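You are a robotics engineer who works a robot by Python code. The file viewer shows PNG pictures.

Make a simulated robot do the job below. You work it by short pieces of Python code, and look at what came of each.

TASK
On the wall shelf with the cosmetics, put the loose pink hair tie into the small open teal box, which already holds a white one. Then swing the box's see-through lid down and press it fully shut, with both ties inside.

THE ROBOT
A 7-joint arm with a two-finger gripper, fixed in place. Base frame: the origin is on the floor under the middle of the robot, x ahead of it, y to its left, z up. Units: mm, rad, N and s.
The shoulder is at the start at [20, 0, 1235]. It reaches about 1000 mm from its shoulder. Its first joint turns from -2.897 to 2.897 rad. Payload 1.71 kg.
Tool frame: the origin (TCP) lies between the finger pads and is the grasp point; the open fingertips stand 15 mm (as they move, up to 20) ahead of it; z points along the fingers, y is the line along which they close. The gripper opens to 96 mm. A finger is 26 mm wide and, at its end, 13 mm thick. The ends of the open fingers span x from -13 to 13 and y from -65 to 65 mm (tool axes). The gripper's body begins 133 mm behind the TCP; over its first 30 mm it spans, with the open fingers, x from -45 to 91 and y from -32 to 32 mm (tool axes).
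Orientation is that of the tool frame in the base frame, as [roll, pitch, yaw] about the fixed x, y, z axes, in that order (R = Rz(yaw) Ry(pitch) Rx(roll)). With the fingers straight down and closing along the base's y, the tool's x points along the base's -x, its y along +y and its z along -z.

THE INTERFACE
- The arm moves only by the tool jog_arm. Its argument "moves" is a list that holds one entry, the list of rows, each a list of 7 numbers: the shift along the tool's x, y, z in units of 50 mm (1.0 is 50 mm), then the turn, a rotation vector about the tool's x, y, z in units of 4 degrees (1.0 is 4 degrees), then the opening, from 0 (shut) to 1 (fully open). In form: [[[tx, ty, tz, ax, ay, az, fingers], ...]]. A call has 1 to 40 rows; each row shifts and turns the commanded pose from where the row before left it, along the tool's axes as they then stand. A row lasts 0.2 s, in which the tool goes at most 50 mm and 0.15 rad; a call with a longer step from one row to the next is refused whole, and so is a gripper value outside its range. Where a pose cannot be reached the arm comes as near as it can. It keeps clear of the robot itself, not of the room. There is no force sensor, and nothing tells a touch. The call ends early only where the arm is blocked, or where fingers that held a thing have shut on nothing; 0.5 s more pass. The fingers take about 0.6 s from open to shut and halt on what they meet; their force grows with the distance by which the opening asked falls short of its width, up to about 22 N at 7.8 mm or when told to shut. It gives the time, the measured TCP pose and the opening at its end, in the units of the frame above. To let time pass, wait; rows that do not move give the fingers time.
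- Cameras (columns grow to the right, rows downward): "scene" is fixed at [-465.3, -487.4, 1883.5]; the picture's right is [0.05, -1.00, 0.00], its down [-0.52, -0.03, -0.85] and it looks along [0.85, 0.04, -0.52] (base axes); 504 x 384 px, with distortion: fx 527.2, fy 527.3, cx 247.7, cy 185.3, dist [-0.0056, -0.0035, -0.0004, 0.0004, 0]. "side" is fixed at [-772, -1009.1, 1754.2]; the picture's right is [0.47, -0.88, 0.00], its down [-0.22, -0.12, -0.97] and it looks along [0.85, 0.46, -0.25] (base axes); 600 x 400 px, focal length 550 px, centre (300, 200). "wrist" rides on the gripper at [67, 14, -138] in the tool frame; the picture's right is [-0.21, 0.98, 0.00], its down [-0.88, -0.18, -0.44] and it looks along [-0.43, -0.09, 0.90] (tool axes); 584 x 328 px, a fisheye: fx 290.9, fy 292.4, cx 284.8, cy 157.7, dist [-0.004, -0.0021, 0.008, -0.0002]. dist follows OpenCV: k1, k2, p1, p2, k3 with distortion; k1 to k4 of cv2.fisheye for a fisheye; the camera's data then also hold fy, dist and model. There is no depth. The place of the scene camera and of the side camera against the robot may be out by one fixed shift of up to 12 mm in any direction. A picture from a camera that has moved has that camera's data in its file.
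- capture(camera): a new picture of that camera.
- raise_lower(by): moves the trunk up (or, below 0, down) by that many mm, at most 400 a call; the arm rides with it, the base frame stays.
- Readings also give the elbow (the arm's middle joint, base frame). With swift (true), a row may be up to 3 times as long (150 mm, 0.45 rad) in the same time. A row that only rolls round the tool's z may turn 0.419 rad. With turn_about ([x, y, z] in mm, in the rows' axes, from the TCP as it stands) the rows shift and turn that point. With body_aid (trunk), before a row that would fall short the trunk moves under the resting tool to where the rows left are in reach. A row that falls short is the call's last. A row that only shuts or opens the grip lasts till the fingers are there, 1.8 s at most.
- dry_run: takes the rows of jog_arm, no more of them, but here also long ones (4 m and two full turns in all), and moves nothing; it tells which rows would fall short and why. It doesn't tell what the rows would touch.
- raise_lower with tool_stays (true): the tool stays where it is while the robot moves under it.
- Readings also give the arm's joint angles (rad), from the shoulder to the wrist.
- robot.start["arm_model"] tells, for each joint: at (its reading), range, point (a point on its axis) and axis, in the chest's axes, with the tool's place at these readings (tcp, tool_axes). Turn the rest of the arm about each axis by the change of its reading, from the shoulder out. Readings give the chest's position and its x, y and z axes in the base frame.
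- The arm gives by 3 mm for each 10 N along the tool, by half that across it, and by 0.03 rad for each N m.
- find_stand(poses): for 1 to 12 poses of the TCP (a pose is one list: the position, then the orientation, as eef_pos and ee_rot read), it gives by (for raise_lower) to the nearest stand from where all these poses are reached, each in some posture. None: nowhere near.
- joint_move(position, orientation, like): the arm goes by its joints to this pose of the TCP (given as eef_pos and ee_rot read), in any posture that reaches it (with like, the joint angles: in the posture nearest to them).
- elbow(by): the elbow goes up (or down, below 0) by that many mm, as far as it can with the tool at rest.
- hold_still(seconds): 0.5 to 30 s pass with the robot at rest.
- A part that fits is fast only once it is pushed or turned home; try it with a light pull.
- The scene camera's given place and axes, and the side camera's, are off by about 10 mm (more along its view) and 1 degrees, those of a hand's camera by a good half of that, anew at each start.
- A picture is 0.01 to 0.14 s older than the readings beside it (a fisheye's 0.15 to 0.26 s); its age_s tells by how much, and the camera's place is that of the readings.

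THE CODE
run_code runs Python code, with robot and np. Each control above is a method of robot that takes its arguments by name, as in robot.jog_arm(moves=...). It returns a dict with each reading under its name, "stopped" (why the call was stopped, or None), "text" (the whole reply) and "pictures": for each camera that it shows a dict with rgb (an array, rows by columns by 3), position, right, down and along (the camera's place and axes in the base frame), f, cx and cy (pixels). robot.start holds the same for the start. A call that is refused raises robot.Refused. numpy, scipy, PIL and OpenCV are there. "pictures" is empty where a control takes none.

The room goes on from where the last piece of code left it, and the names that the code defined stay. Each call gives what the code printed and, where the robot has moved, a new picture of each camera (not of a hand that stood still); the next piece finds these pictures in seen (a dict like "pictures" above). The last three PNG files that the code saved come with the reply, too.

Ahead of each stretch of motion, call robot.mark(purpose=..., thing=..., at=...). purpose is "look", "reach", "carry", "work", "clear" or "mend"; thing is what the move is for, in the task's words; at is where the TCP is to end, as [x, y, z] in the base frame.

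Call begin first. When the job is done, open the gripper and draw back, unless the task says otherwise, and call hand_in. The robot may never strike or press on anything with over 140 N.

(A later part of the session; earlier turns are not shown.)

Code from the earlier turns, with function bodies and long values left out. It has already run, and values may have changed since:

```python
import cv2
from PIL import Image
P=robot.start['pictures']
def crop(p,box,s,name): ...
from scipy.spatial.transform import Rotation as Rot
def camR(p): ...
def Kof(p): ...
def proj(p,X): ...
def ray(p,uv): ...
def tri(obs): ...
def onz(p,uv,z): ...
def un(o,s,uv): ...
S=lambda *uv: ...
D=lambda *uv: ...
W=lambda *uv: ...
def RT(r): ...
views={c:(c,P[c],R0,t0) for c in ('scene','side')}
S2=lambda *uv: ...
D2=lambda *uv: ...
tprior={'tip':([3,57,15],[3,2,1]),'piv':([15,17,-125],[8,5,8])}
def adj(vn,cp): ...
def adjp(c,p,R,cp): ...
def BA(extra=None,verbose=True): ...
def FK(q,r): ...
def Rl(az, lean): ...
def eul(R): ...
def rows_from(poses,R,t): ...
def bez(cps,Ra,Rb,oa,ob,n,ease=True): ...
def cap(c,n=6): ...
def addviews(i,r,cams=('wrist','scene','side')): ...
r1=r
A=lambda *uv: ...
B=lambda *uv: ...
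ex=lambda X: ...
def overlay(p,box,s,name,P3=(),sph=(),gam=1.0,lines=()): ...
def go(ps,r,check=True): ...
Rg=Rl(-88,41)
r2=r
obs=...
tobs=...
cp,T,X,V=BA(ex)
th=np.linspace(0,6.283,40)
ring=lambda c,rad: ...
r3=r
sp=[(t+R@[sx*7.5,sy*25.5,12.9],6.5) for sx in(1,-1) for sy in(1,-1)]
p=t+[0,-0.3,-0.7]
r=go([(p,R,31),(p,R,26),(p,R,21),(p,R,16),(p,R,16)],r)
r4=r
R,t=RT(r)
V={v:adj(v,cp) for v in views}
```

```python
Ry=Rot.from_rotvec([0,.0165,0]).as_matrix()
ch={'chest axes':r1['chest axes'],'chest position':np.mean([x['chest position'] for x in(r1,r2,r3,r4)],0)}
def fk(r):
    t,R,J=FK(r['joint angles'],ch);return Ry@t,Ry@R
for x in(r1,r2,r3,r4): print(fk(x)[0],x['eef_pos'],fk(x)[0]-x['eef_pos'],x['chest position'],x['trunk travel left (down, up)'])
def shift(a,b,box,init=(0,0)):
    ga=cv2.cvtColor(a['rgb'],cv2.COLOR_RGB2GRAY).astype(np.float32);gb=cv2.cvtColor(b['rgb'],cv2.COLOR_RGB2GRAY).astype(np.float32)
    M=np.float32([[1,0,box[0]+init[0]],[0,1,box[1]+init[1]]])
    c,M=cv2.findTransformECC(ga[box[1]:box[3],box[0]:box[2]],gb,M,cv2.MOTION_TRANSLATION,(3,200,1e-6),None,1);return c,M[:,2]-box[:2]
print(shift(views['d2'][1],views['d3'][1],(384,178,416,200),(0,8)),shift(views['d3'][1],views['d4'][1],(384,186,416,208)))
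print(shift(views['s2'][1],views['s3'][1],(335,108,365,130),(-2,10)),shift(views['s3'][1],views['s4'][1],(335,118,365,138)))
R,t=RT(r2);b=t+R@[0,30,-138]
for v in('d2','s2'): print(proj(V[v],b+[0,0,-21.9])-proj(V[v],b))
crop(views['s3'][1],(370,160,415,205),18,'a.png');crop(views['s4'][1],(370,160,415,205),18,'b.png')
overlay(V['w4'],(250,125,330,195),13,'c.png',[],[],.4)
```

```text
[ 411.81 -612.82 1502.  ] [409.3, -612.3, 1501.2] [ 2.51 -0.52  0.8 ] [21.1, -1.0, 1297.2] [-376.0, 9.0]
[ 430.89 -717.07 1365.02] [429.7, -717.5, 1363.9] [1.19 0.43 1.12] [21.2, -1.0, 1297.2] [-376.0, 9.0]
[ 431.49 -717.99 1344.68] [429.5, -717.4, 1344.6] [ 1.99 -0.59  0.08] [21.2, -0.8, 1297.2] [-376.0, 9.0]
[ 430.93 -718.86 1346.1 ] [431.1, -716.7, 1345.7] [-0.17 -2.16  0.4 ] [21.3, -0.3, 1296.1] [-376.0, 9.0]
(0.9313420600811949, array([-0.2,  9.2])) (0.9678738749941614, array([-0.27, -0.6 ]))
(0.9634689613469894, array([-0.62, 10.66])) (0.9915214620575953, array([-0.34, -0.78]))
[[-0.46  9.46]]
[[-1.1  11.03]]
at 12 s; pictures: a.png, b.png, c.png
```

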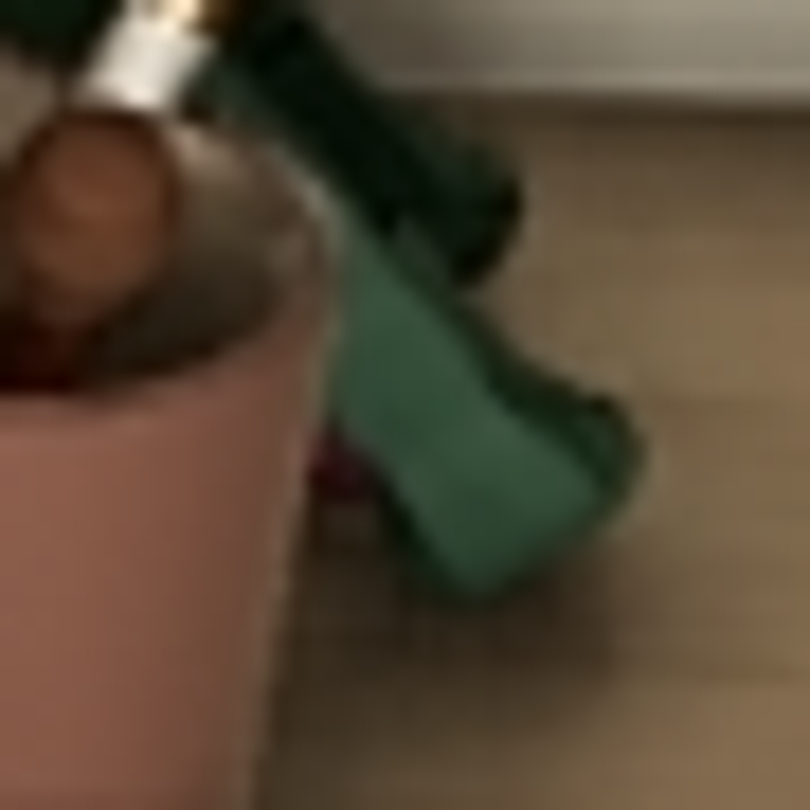

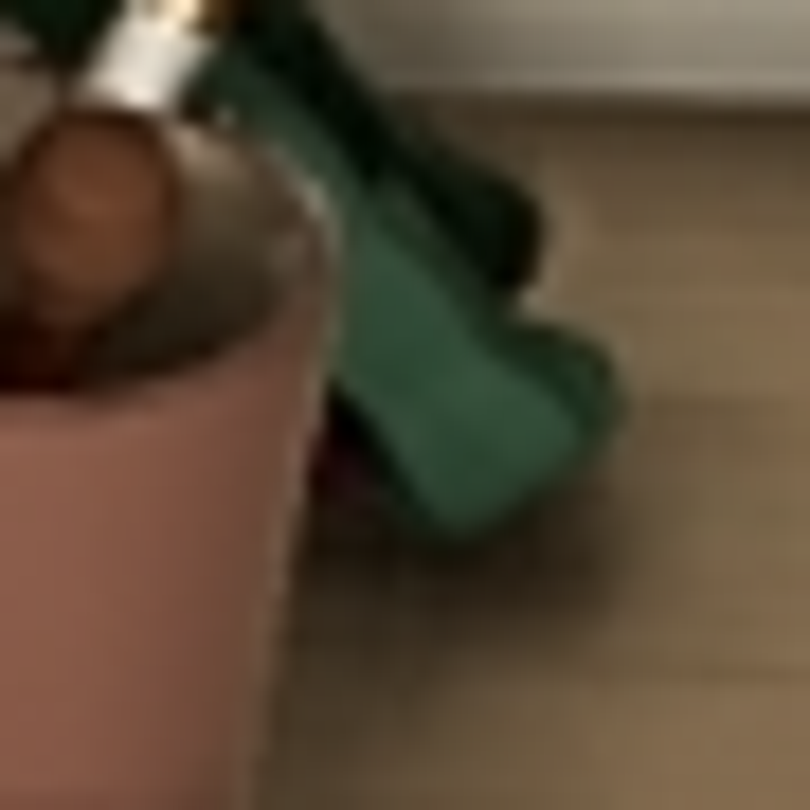

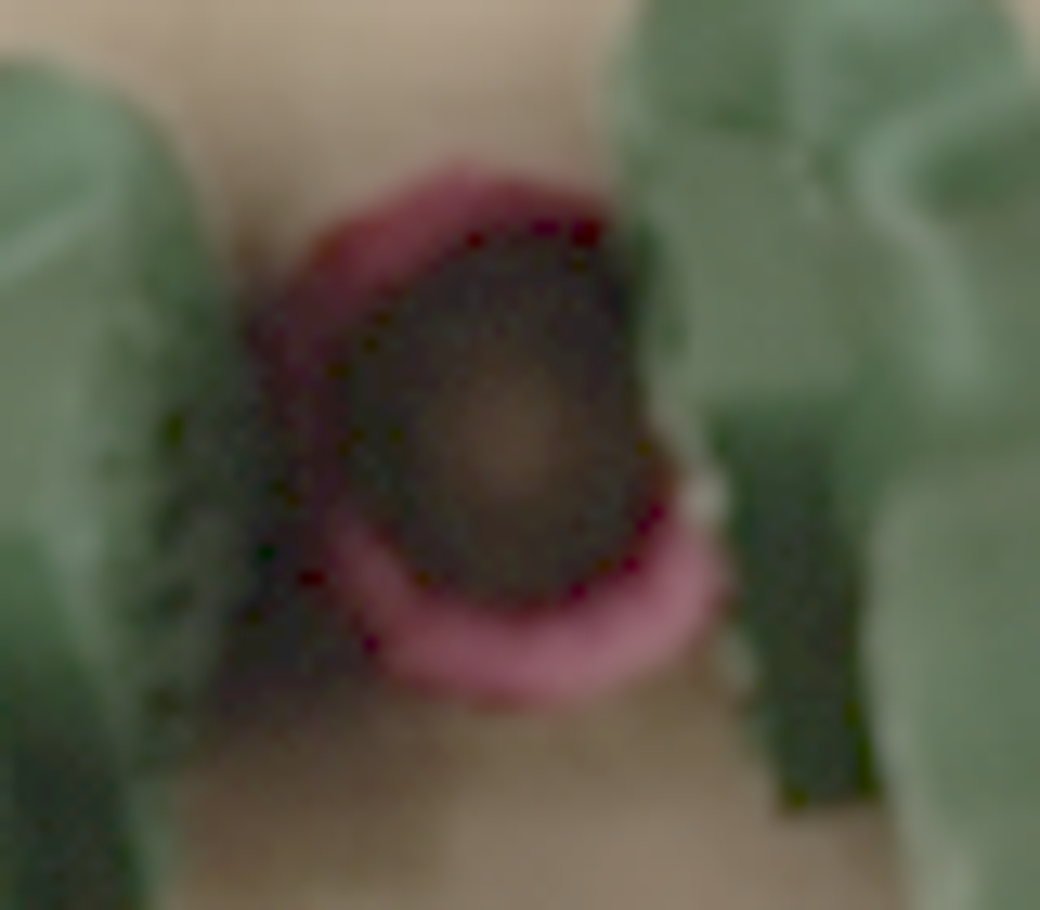

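```python
robot.mark(purpose="mend",thing="pink hair tie",at=[430,-718,1342])
R,t=RT(r)
r=go([(t,R,30),(t+[0,0,-1],R,30),(t+[0,0,-3.5],R,30)],r)
r5=r;addviews(5,r);print(fk(r)[0],r['chest position'])
print(shift(views['d3'][1],views['d5'][1],(384,186,416,208)),shift(views['s3'][1],views['s5'][1],(335,118,365,138)))
R,t=RT(r);V={v:adj(v,cp) for v in views}
overlay(V['w5'],(190,95,390,225),6,'b.png',[t],[],.6)
```

```text
{'stopped': None, 'eef_pos': [429.9, -717.1, 1343.6], 'ee_rot': [3.14, -0.725, -1.532], 'opening': 29.9, 'joint angles': [1.011, 0.85, 0.113, 0.813, -0.572, 0.908, -2.34], 'elbow': [196.0, -279.7, 1535.6]} aim [ 431.1 -716.7 1342.2]
[ 430.25 -720.03 1343.22] [20.8, -0.0, 1296.1]
(0.9590890680678378, array([-0.38,  0.36])) (0.9897288905884642, array([-0.38,  0.51]))
at 13 s; pictures: scene, wrist, side, b.png
```

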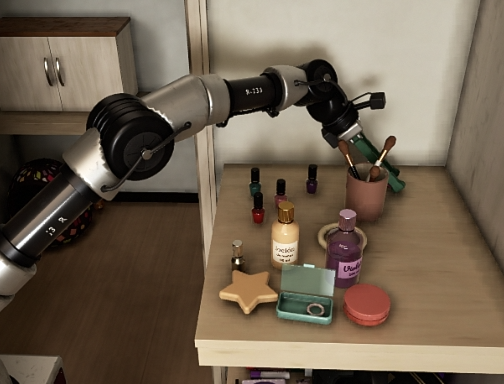

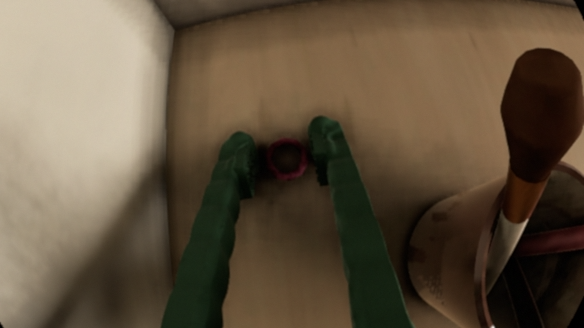

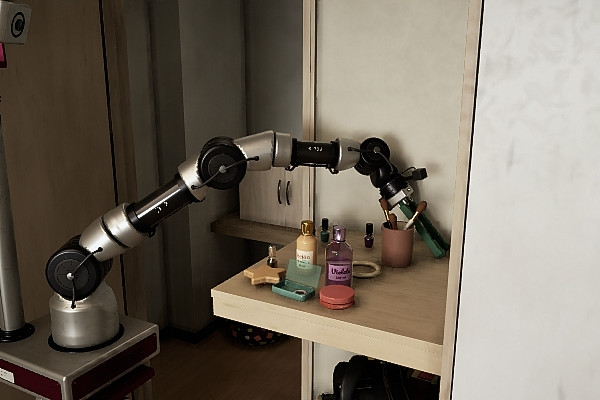

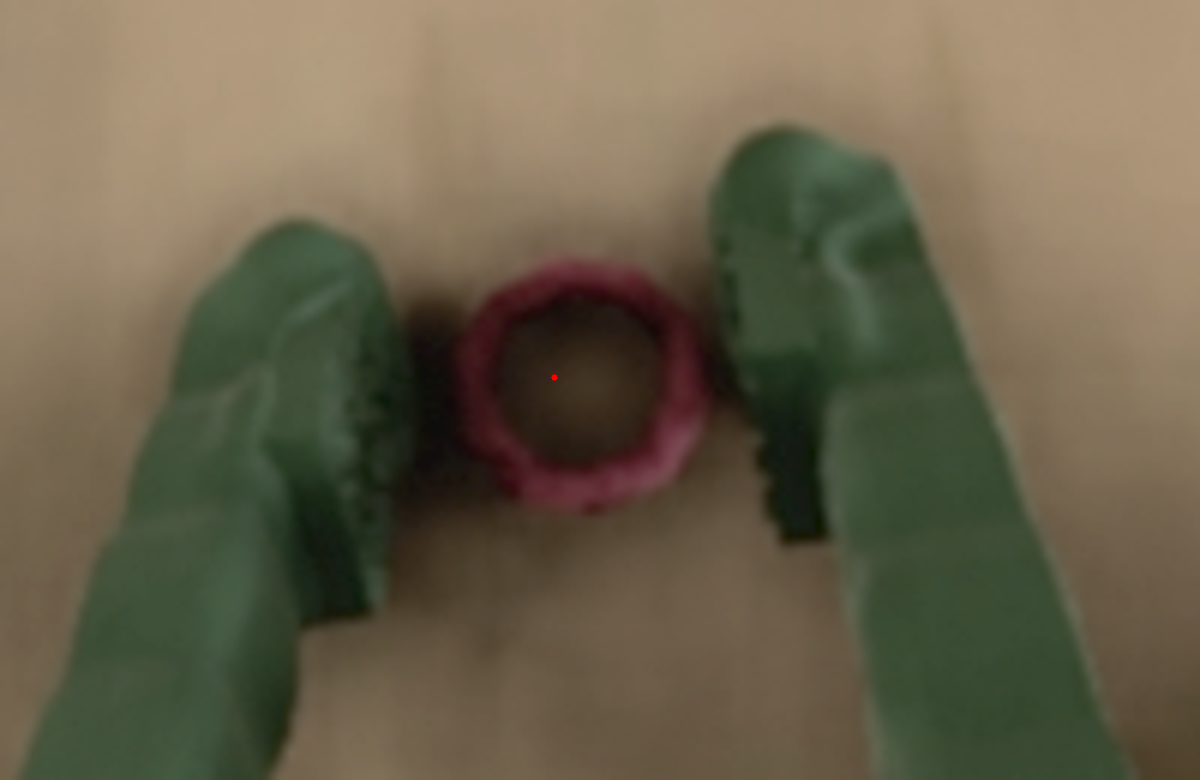

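```python
R,t=RT(r)
p=t+[0,0,-0.5]
r=go([(p,R,26),(p,R,22),(p,R,18),(p,R,18)],r)
r6=r;addviews(6,r);print(fk(r)[0],r['chest position'])
print(shift(views['d3'][1],views['d6'][1],(384,186,416,208)),shift(views['s3'][1],views['s6'][1],(335,118,365,138)))
R,t=RT(r);V={v:adj(v,cp) for v in views}
overlay(V['w6'],(190,95,390,225),6,'b.png',[t],[],.5)
```

```text
{'stopped': None, 'eef_pos': [430.1, -717.2, 1343.7], 'ee_rot': [-3.141, -0.725, -1.532], 'opening': 21.2, 'joint angles': [1.011, 0.85, 0.115, 0.812, -0.571, 0.909, -2.342], 'elbow': [196.0, -279.7, 1535.6]} aim [ 429.9 -717.1 1343.1]
[ 431.16 -719.48 1343.39] [20.8, -0.0, 1296.1]
(0.9681305305632288, array([-0.31,  0.36])) (0.989893174928045, array([-0.28,  0.47]))
at 15 s; pictures: scene, wrist, side, b.png
```

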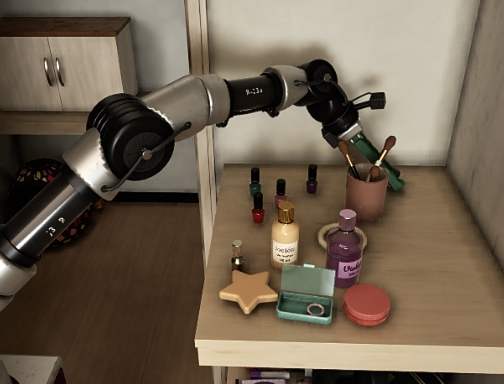

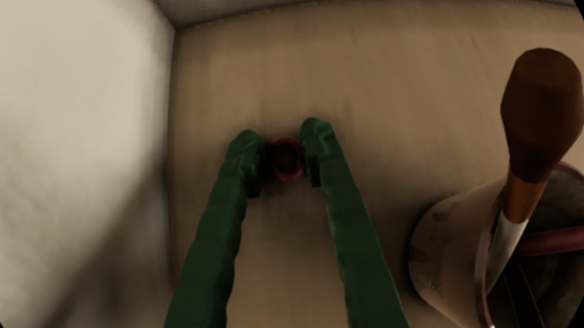

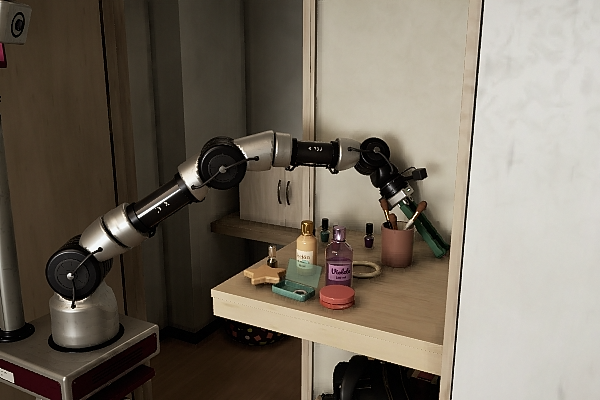

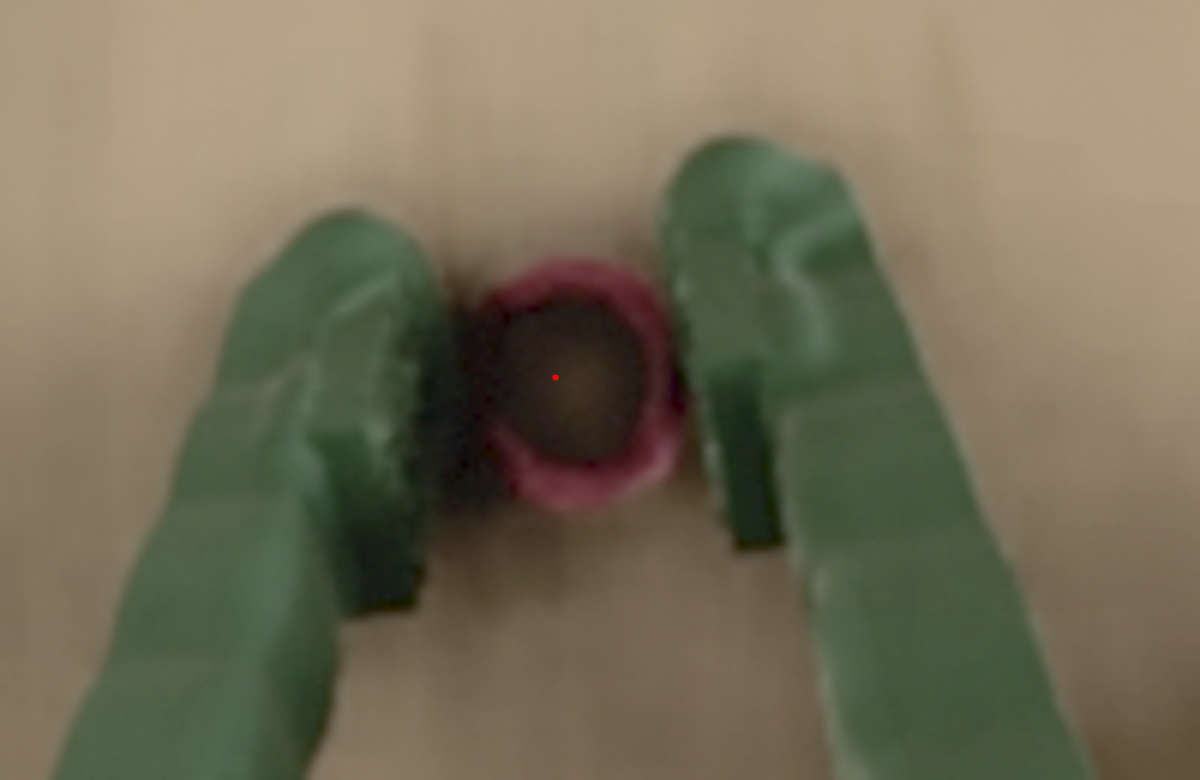

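```python
robot.mark(purpose="carry",thing="pink hair tie",at=[430,-705,1385])
R,t=RT(r)
r=go([(t+[0,0,4],R,18),(t+[0,0,10],R,18),(t+[0,2,20],R,18),(t+[0,6,32],R,18),(t+[0,12,45],R,18)],r)
r7=r;addviews(7,r);print(fk(r)[0],r['chest position'])
R,t=RT(r);V={v:adj(v,cp) for v in views}
overlay(V['w7'],(190,95,390,225),6,'b.png',[t],[],.5)
overlay(V['d7'],(410,210,465,270),16,'c.png',[t],[],.6)
overlay(V['s7'],(360,140,420,200),16,'a.png',[t],[],.6)
```

```text
{'stopped': 'stopped in row 4: the held thing left the tool; the commanded pose is now the measured one', 'eef_pos': [430.5, -713.3, 1367.4], 'ee_rot': [3.142, -0.717, -1.536], 'opening': 16.7, 'joint angles': [1.011, 0.84, 0.127, 0.757, -0.555, 0.972, -2.375], 'elbow': [198.5, -273.8, 1536.2]} aim [ 430.1 -705.2 1388.7]
[ 430.61 -714.76 1368.11] [21.2, -0.8, 1296.1]
at 16 s; pictures: scene, wrist, side, b.png, c.png, a.png
```

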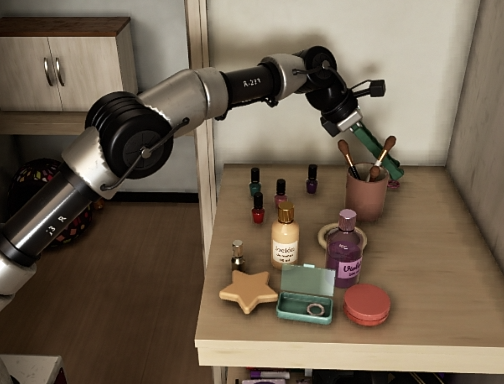

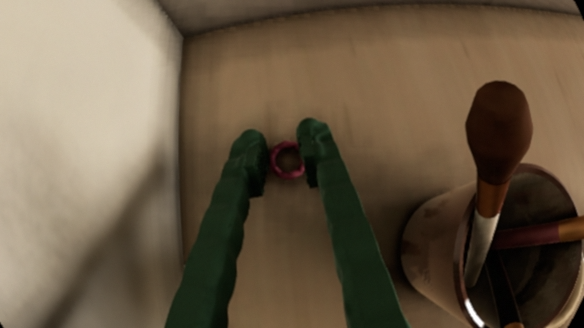

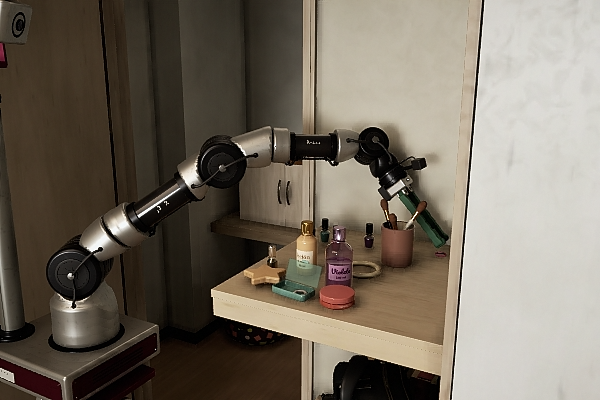

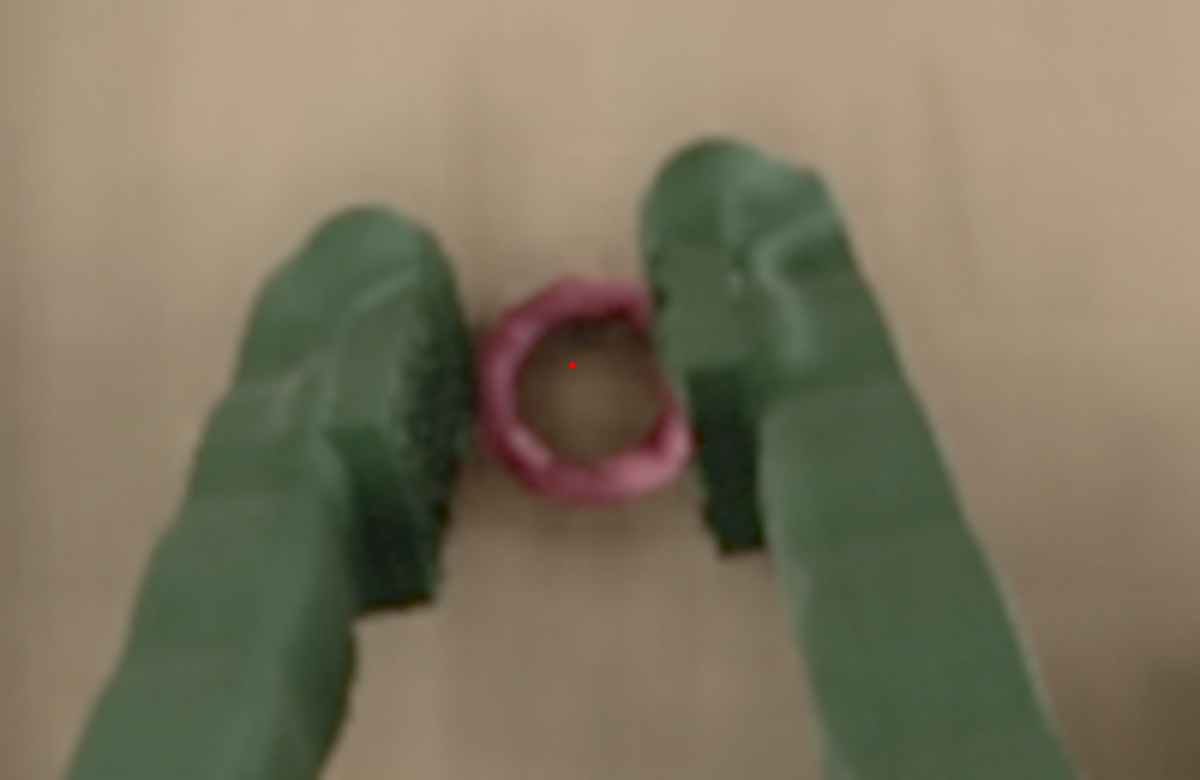

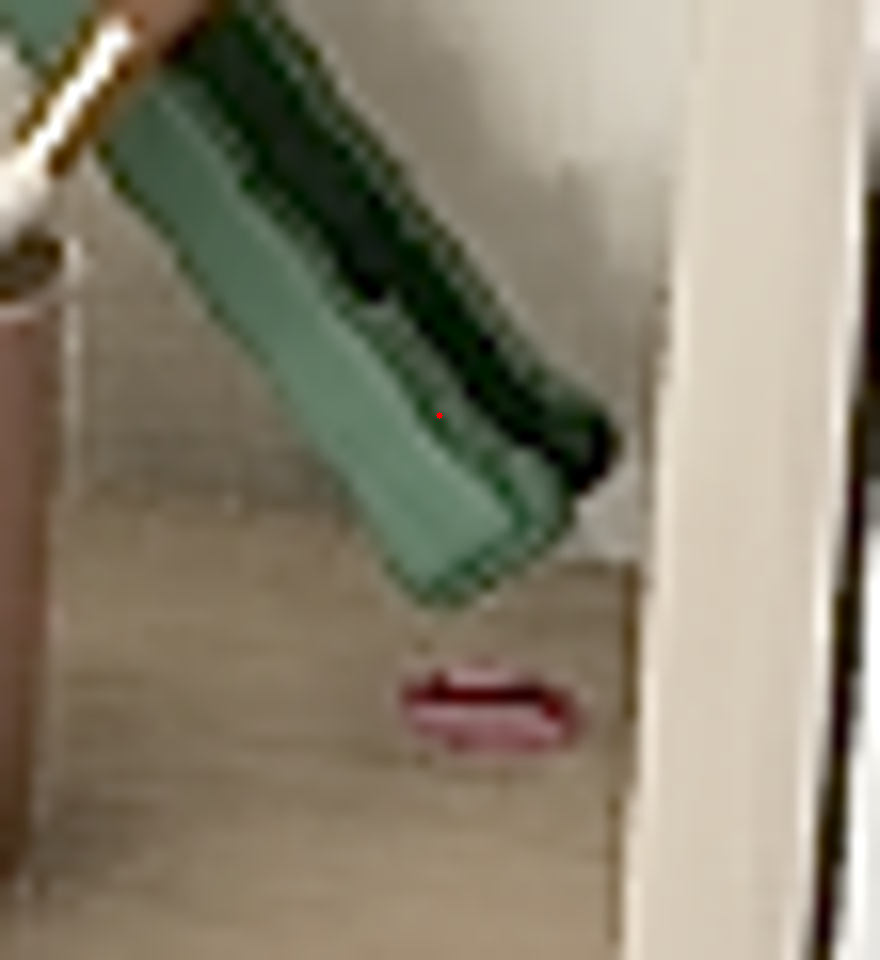

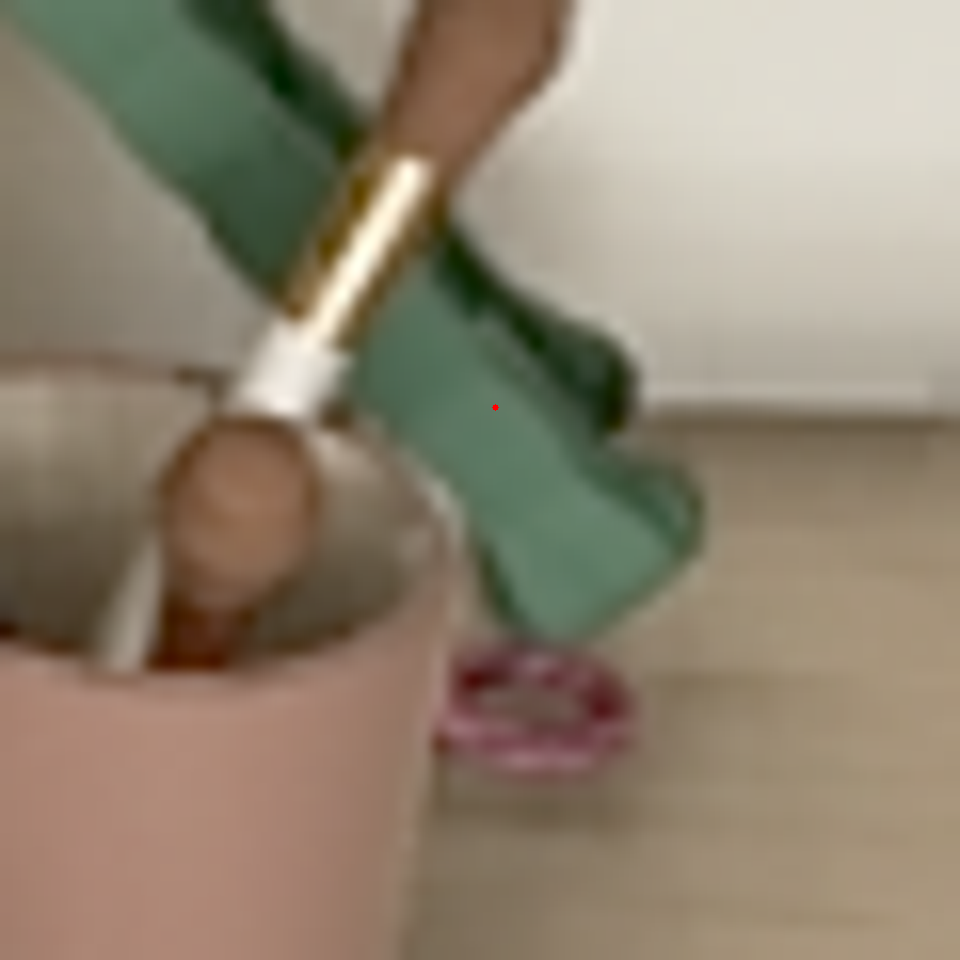

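```python
def sheet(items,box,s,name,gam=.5,cols=3):
    ims=[np.array(Image.fromarray((255*(views[v][1]['rgb']/255.)**gam).astype(np.uint8)).crop(box).resize(((box[2]-box[0])*s,(box[3]-box[1])*s),Image.BICUBIC)) for v in items]
    for im,v in zip(ims,items): cv2.putText(im,v,(5,20),0,.7,(255,255,0),2)
    while len(ims)%cols: ims.append(ims[0]*0)
    Image.fromarray(np.vstack([np.hstack(ims[i:i+cols]) for i in range(0,len(ims),cols)])).save(name)
sheet(['w2','w3','w4','w5','w6','w7'],(255,128,321,192),8,'a.png',.45)
sheet(['d2','d3','d4','d5','d6','d7'],(422,232,455,265),16,'b.png',.6)
sheet(['s2','s3','s4','s5','s6','s7'],(378,165,411,198),16,'c.png',.6)
```

```text
at 16 s; pictures: a.png, b.png, c.png
```

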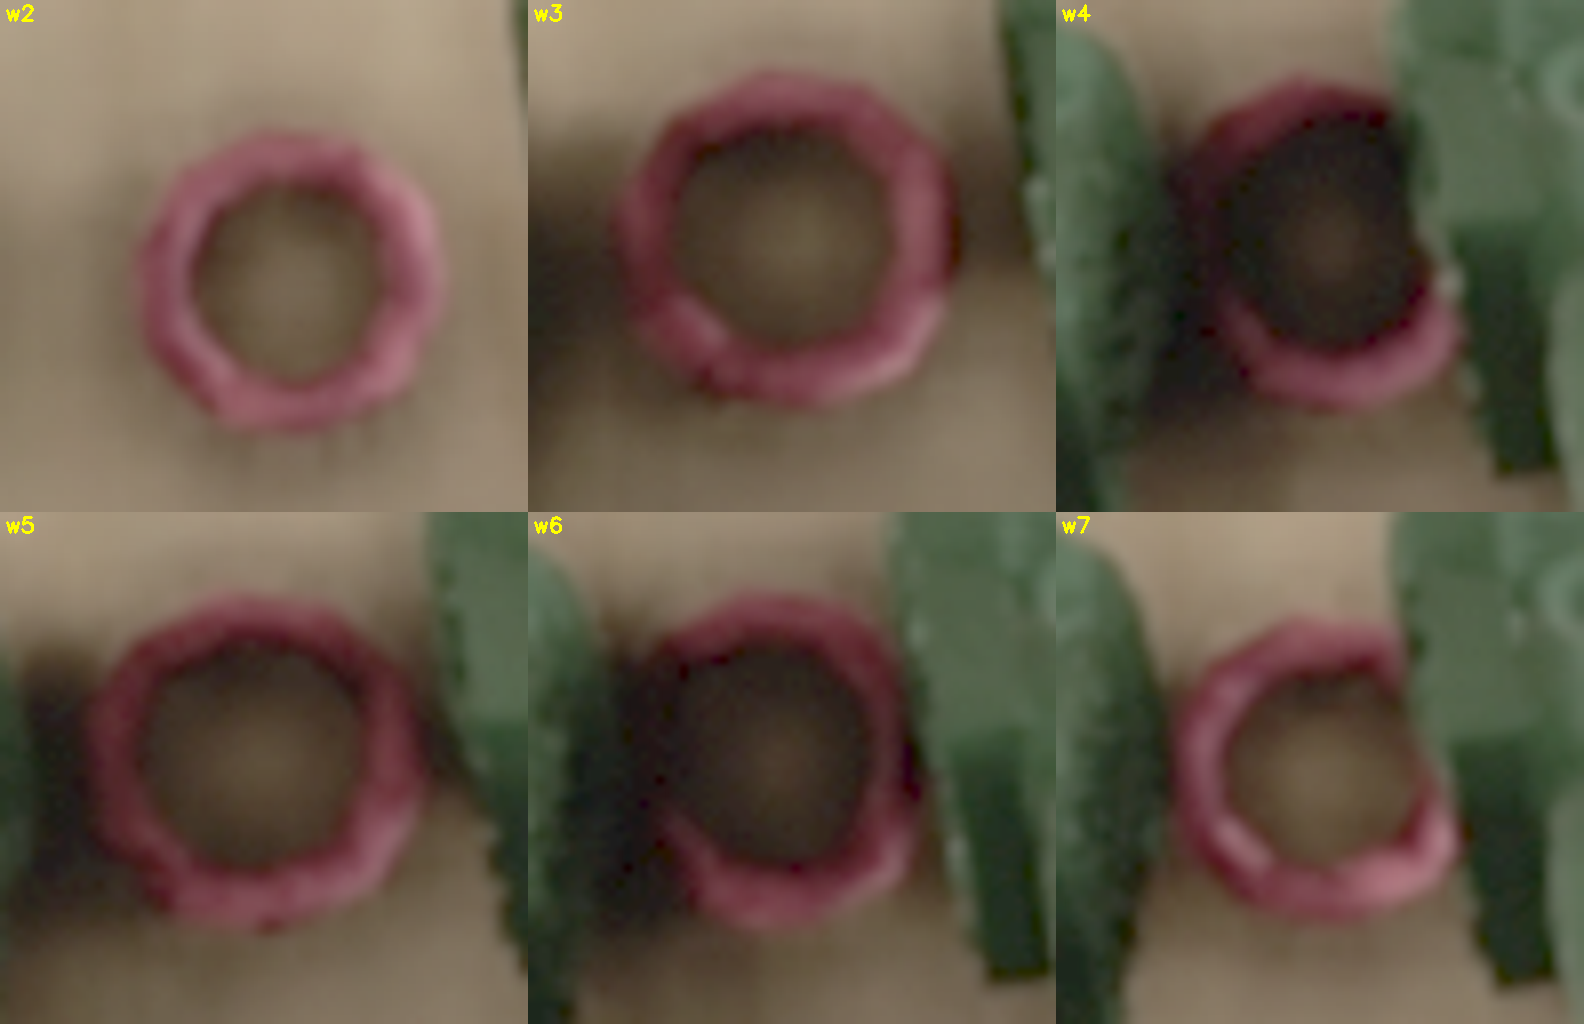

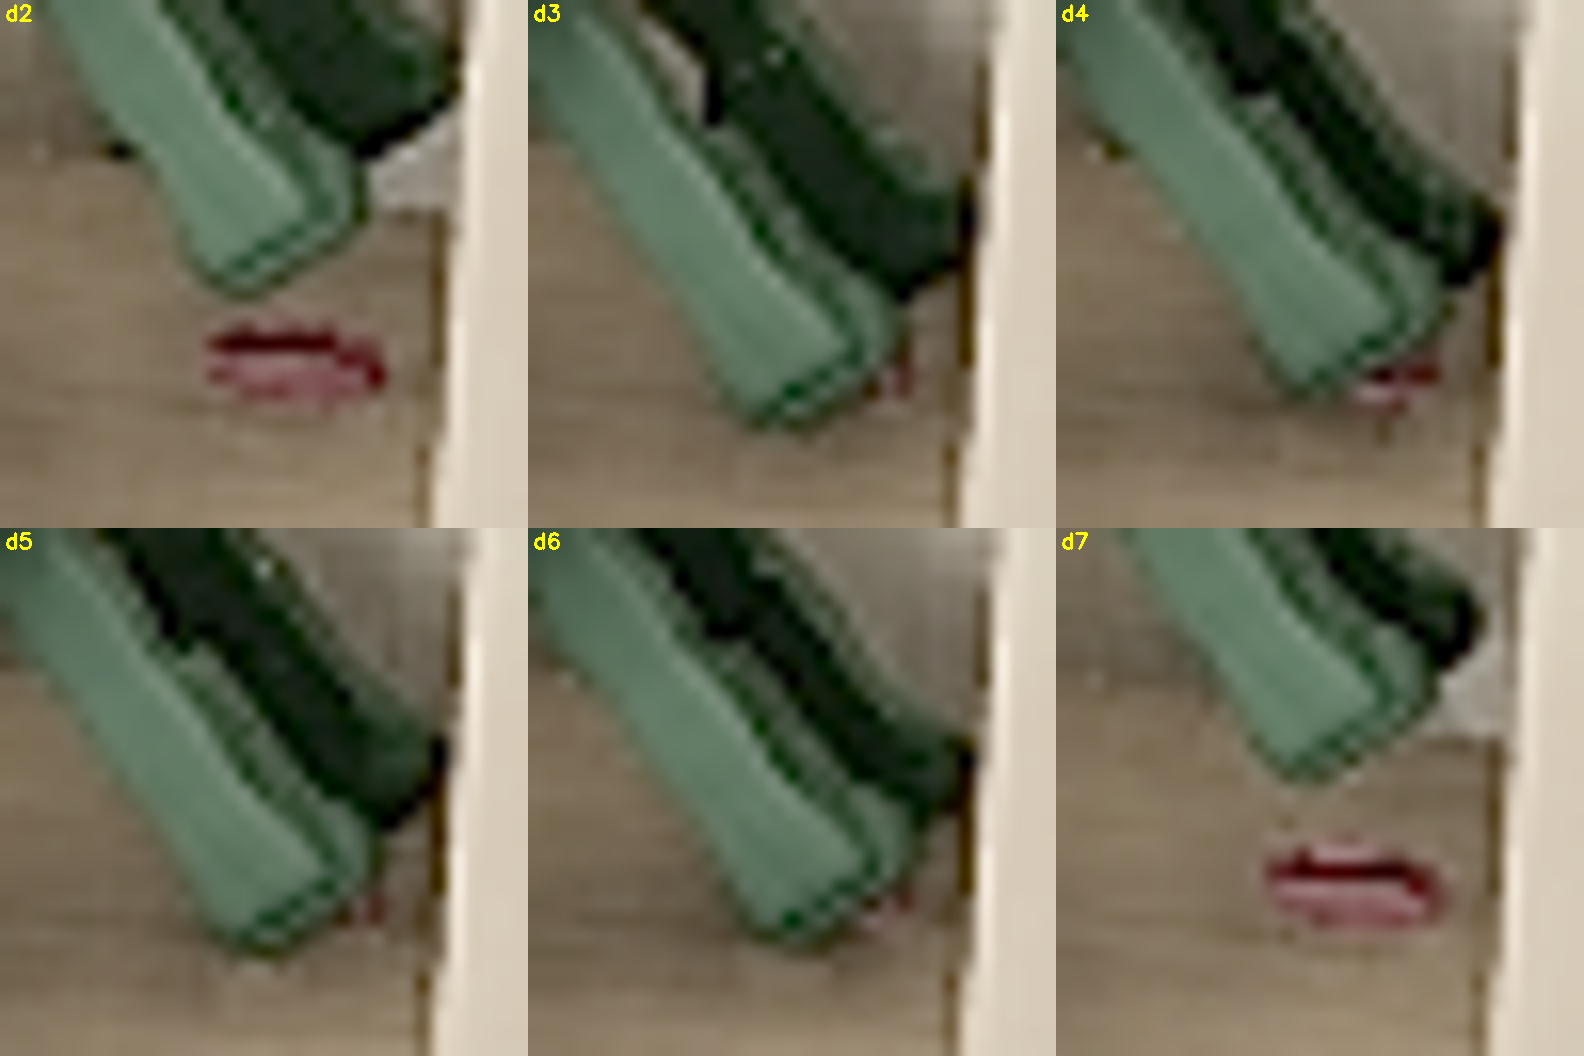

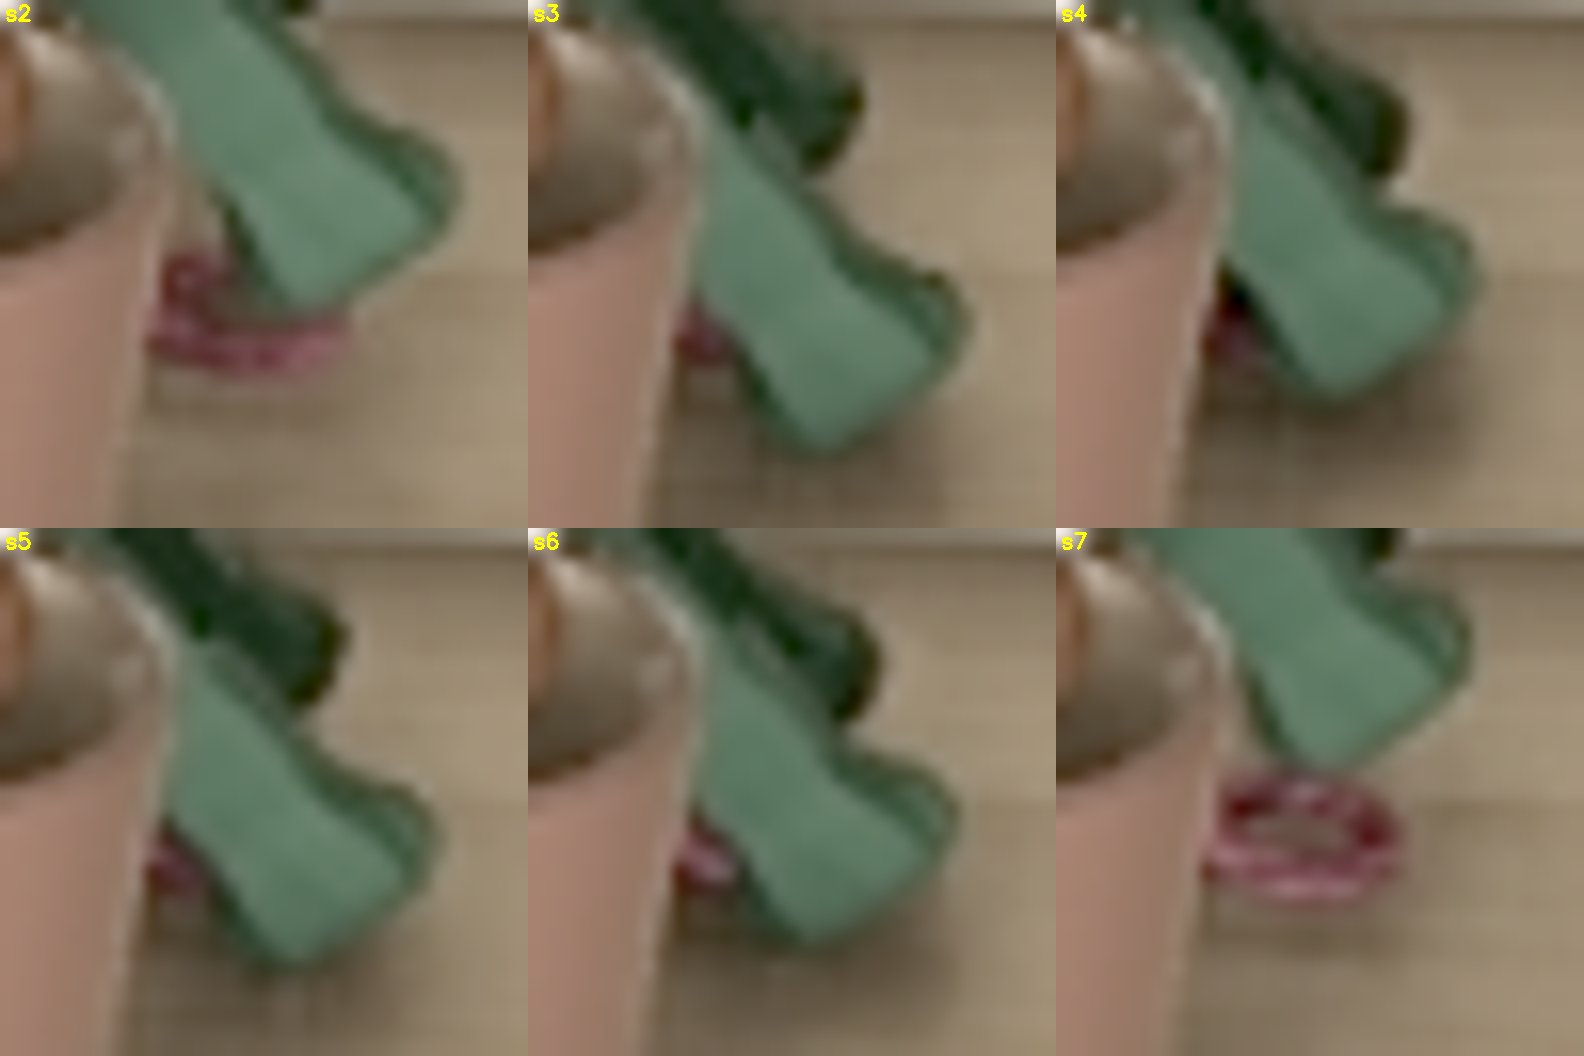

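```python
def enh(p,box,s,name=None,lo=0,hi=120,gam=.7):
    a=p['rgb'][box[1]:box[3],box[0]:box[2]].astype(np.float32)
    a=cv2.resize(a,None,fx=s,fy=s,interpolation=cv2.INTER_LANCZOS4);a=a+0.8*(a-cv2.GaussianBlur(a,(0,0),s*1.2))
    a=(255*np.clip((a-lo)/(hi-lo),0,1)**gam).astype(np.uint8)
    if name: Image.fromarray(a).save(name)
    return a
Image.fromarray(np.hstack([enh(P['wrist'],(150,135,220,235),10,hi=160),enh(P['wrist'],(355,98,425,198),10,hi=160)])).save('a.png')
enh(views['w7'][1],(215,105,350,210),10,'b.png',hi=90)
Image.fromarray(np.vstack([np.hstack([enh(P['scene'],(98,132,128,172),16,hi=170),enh(P['scene'],(174,132,204,172),16,hi=170)]),np.hstack([enh(P['side'],(193,151,213,179),24,hi=170),enh(P['side'],(234,155,254,183),24,hi=170)])])).save('c.png')
```

```text
at 16 s; pictures: a.png, b.png, c.png
```

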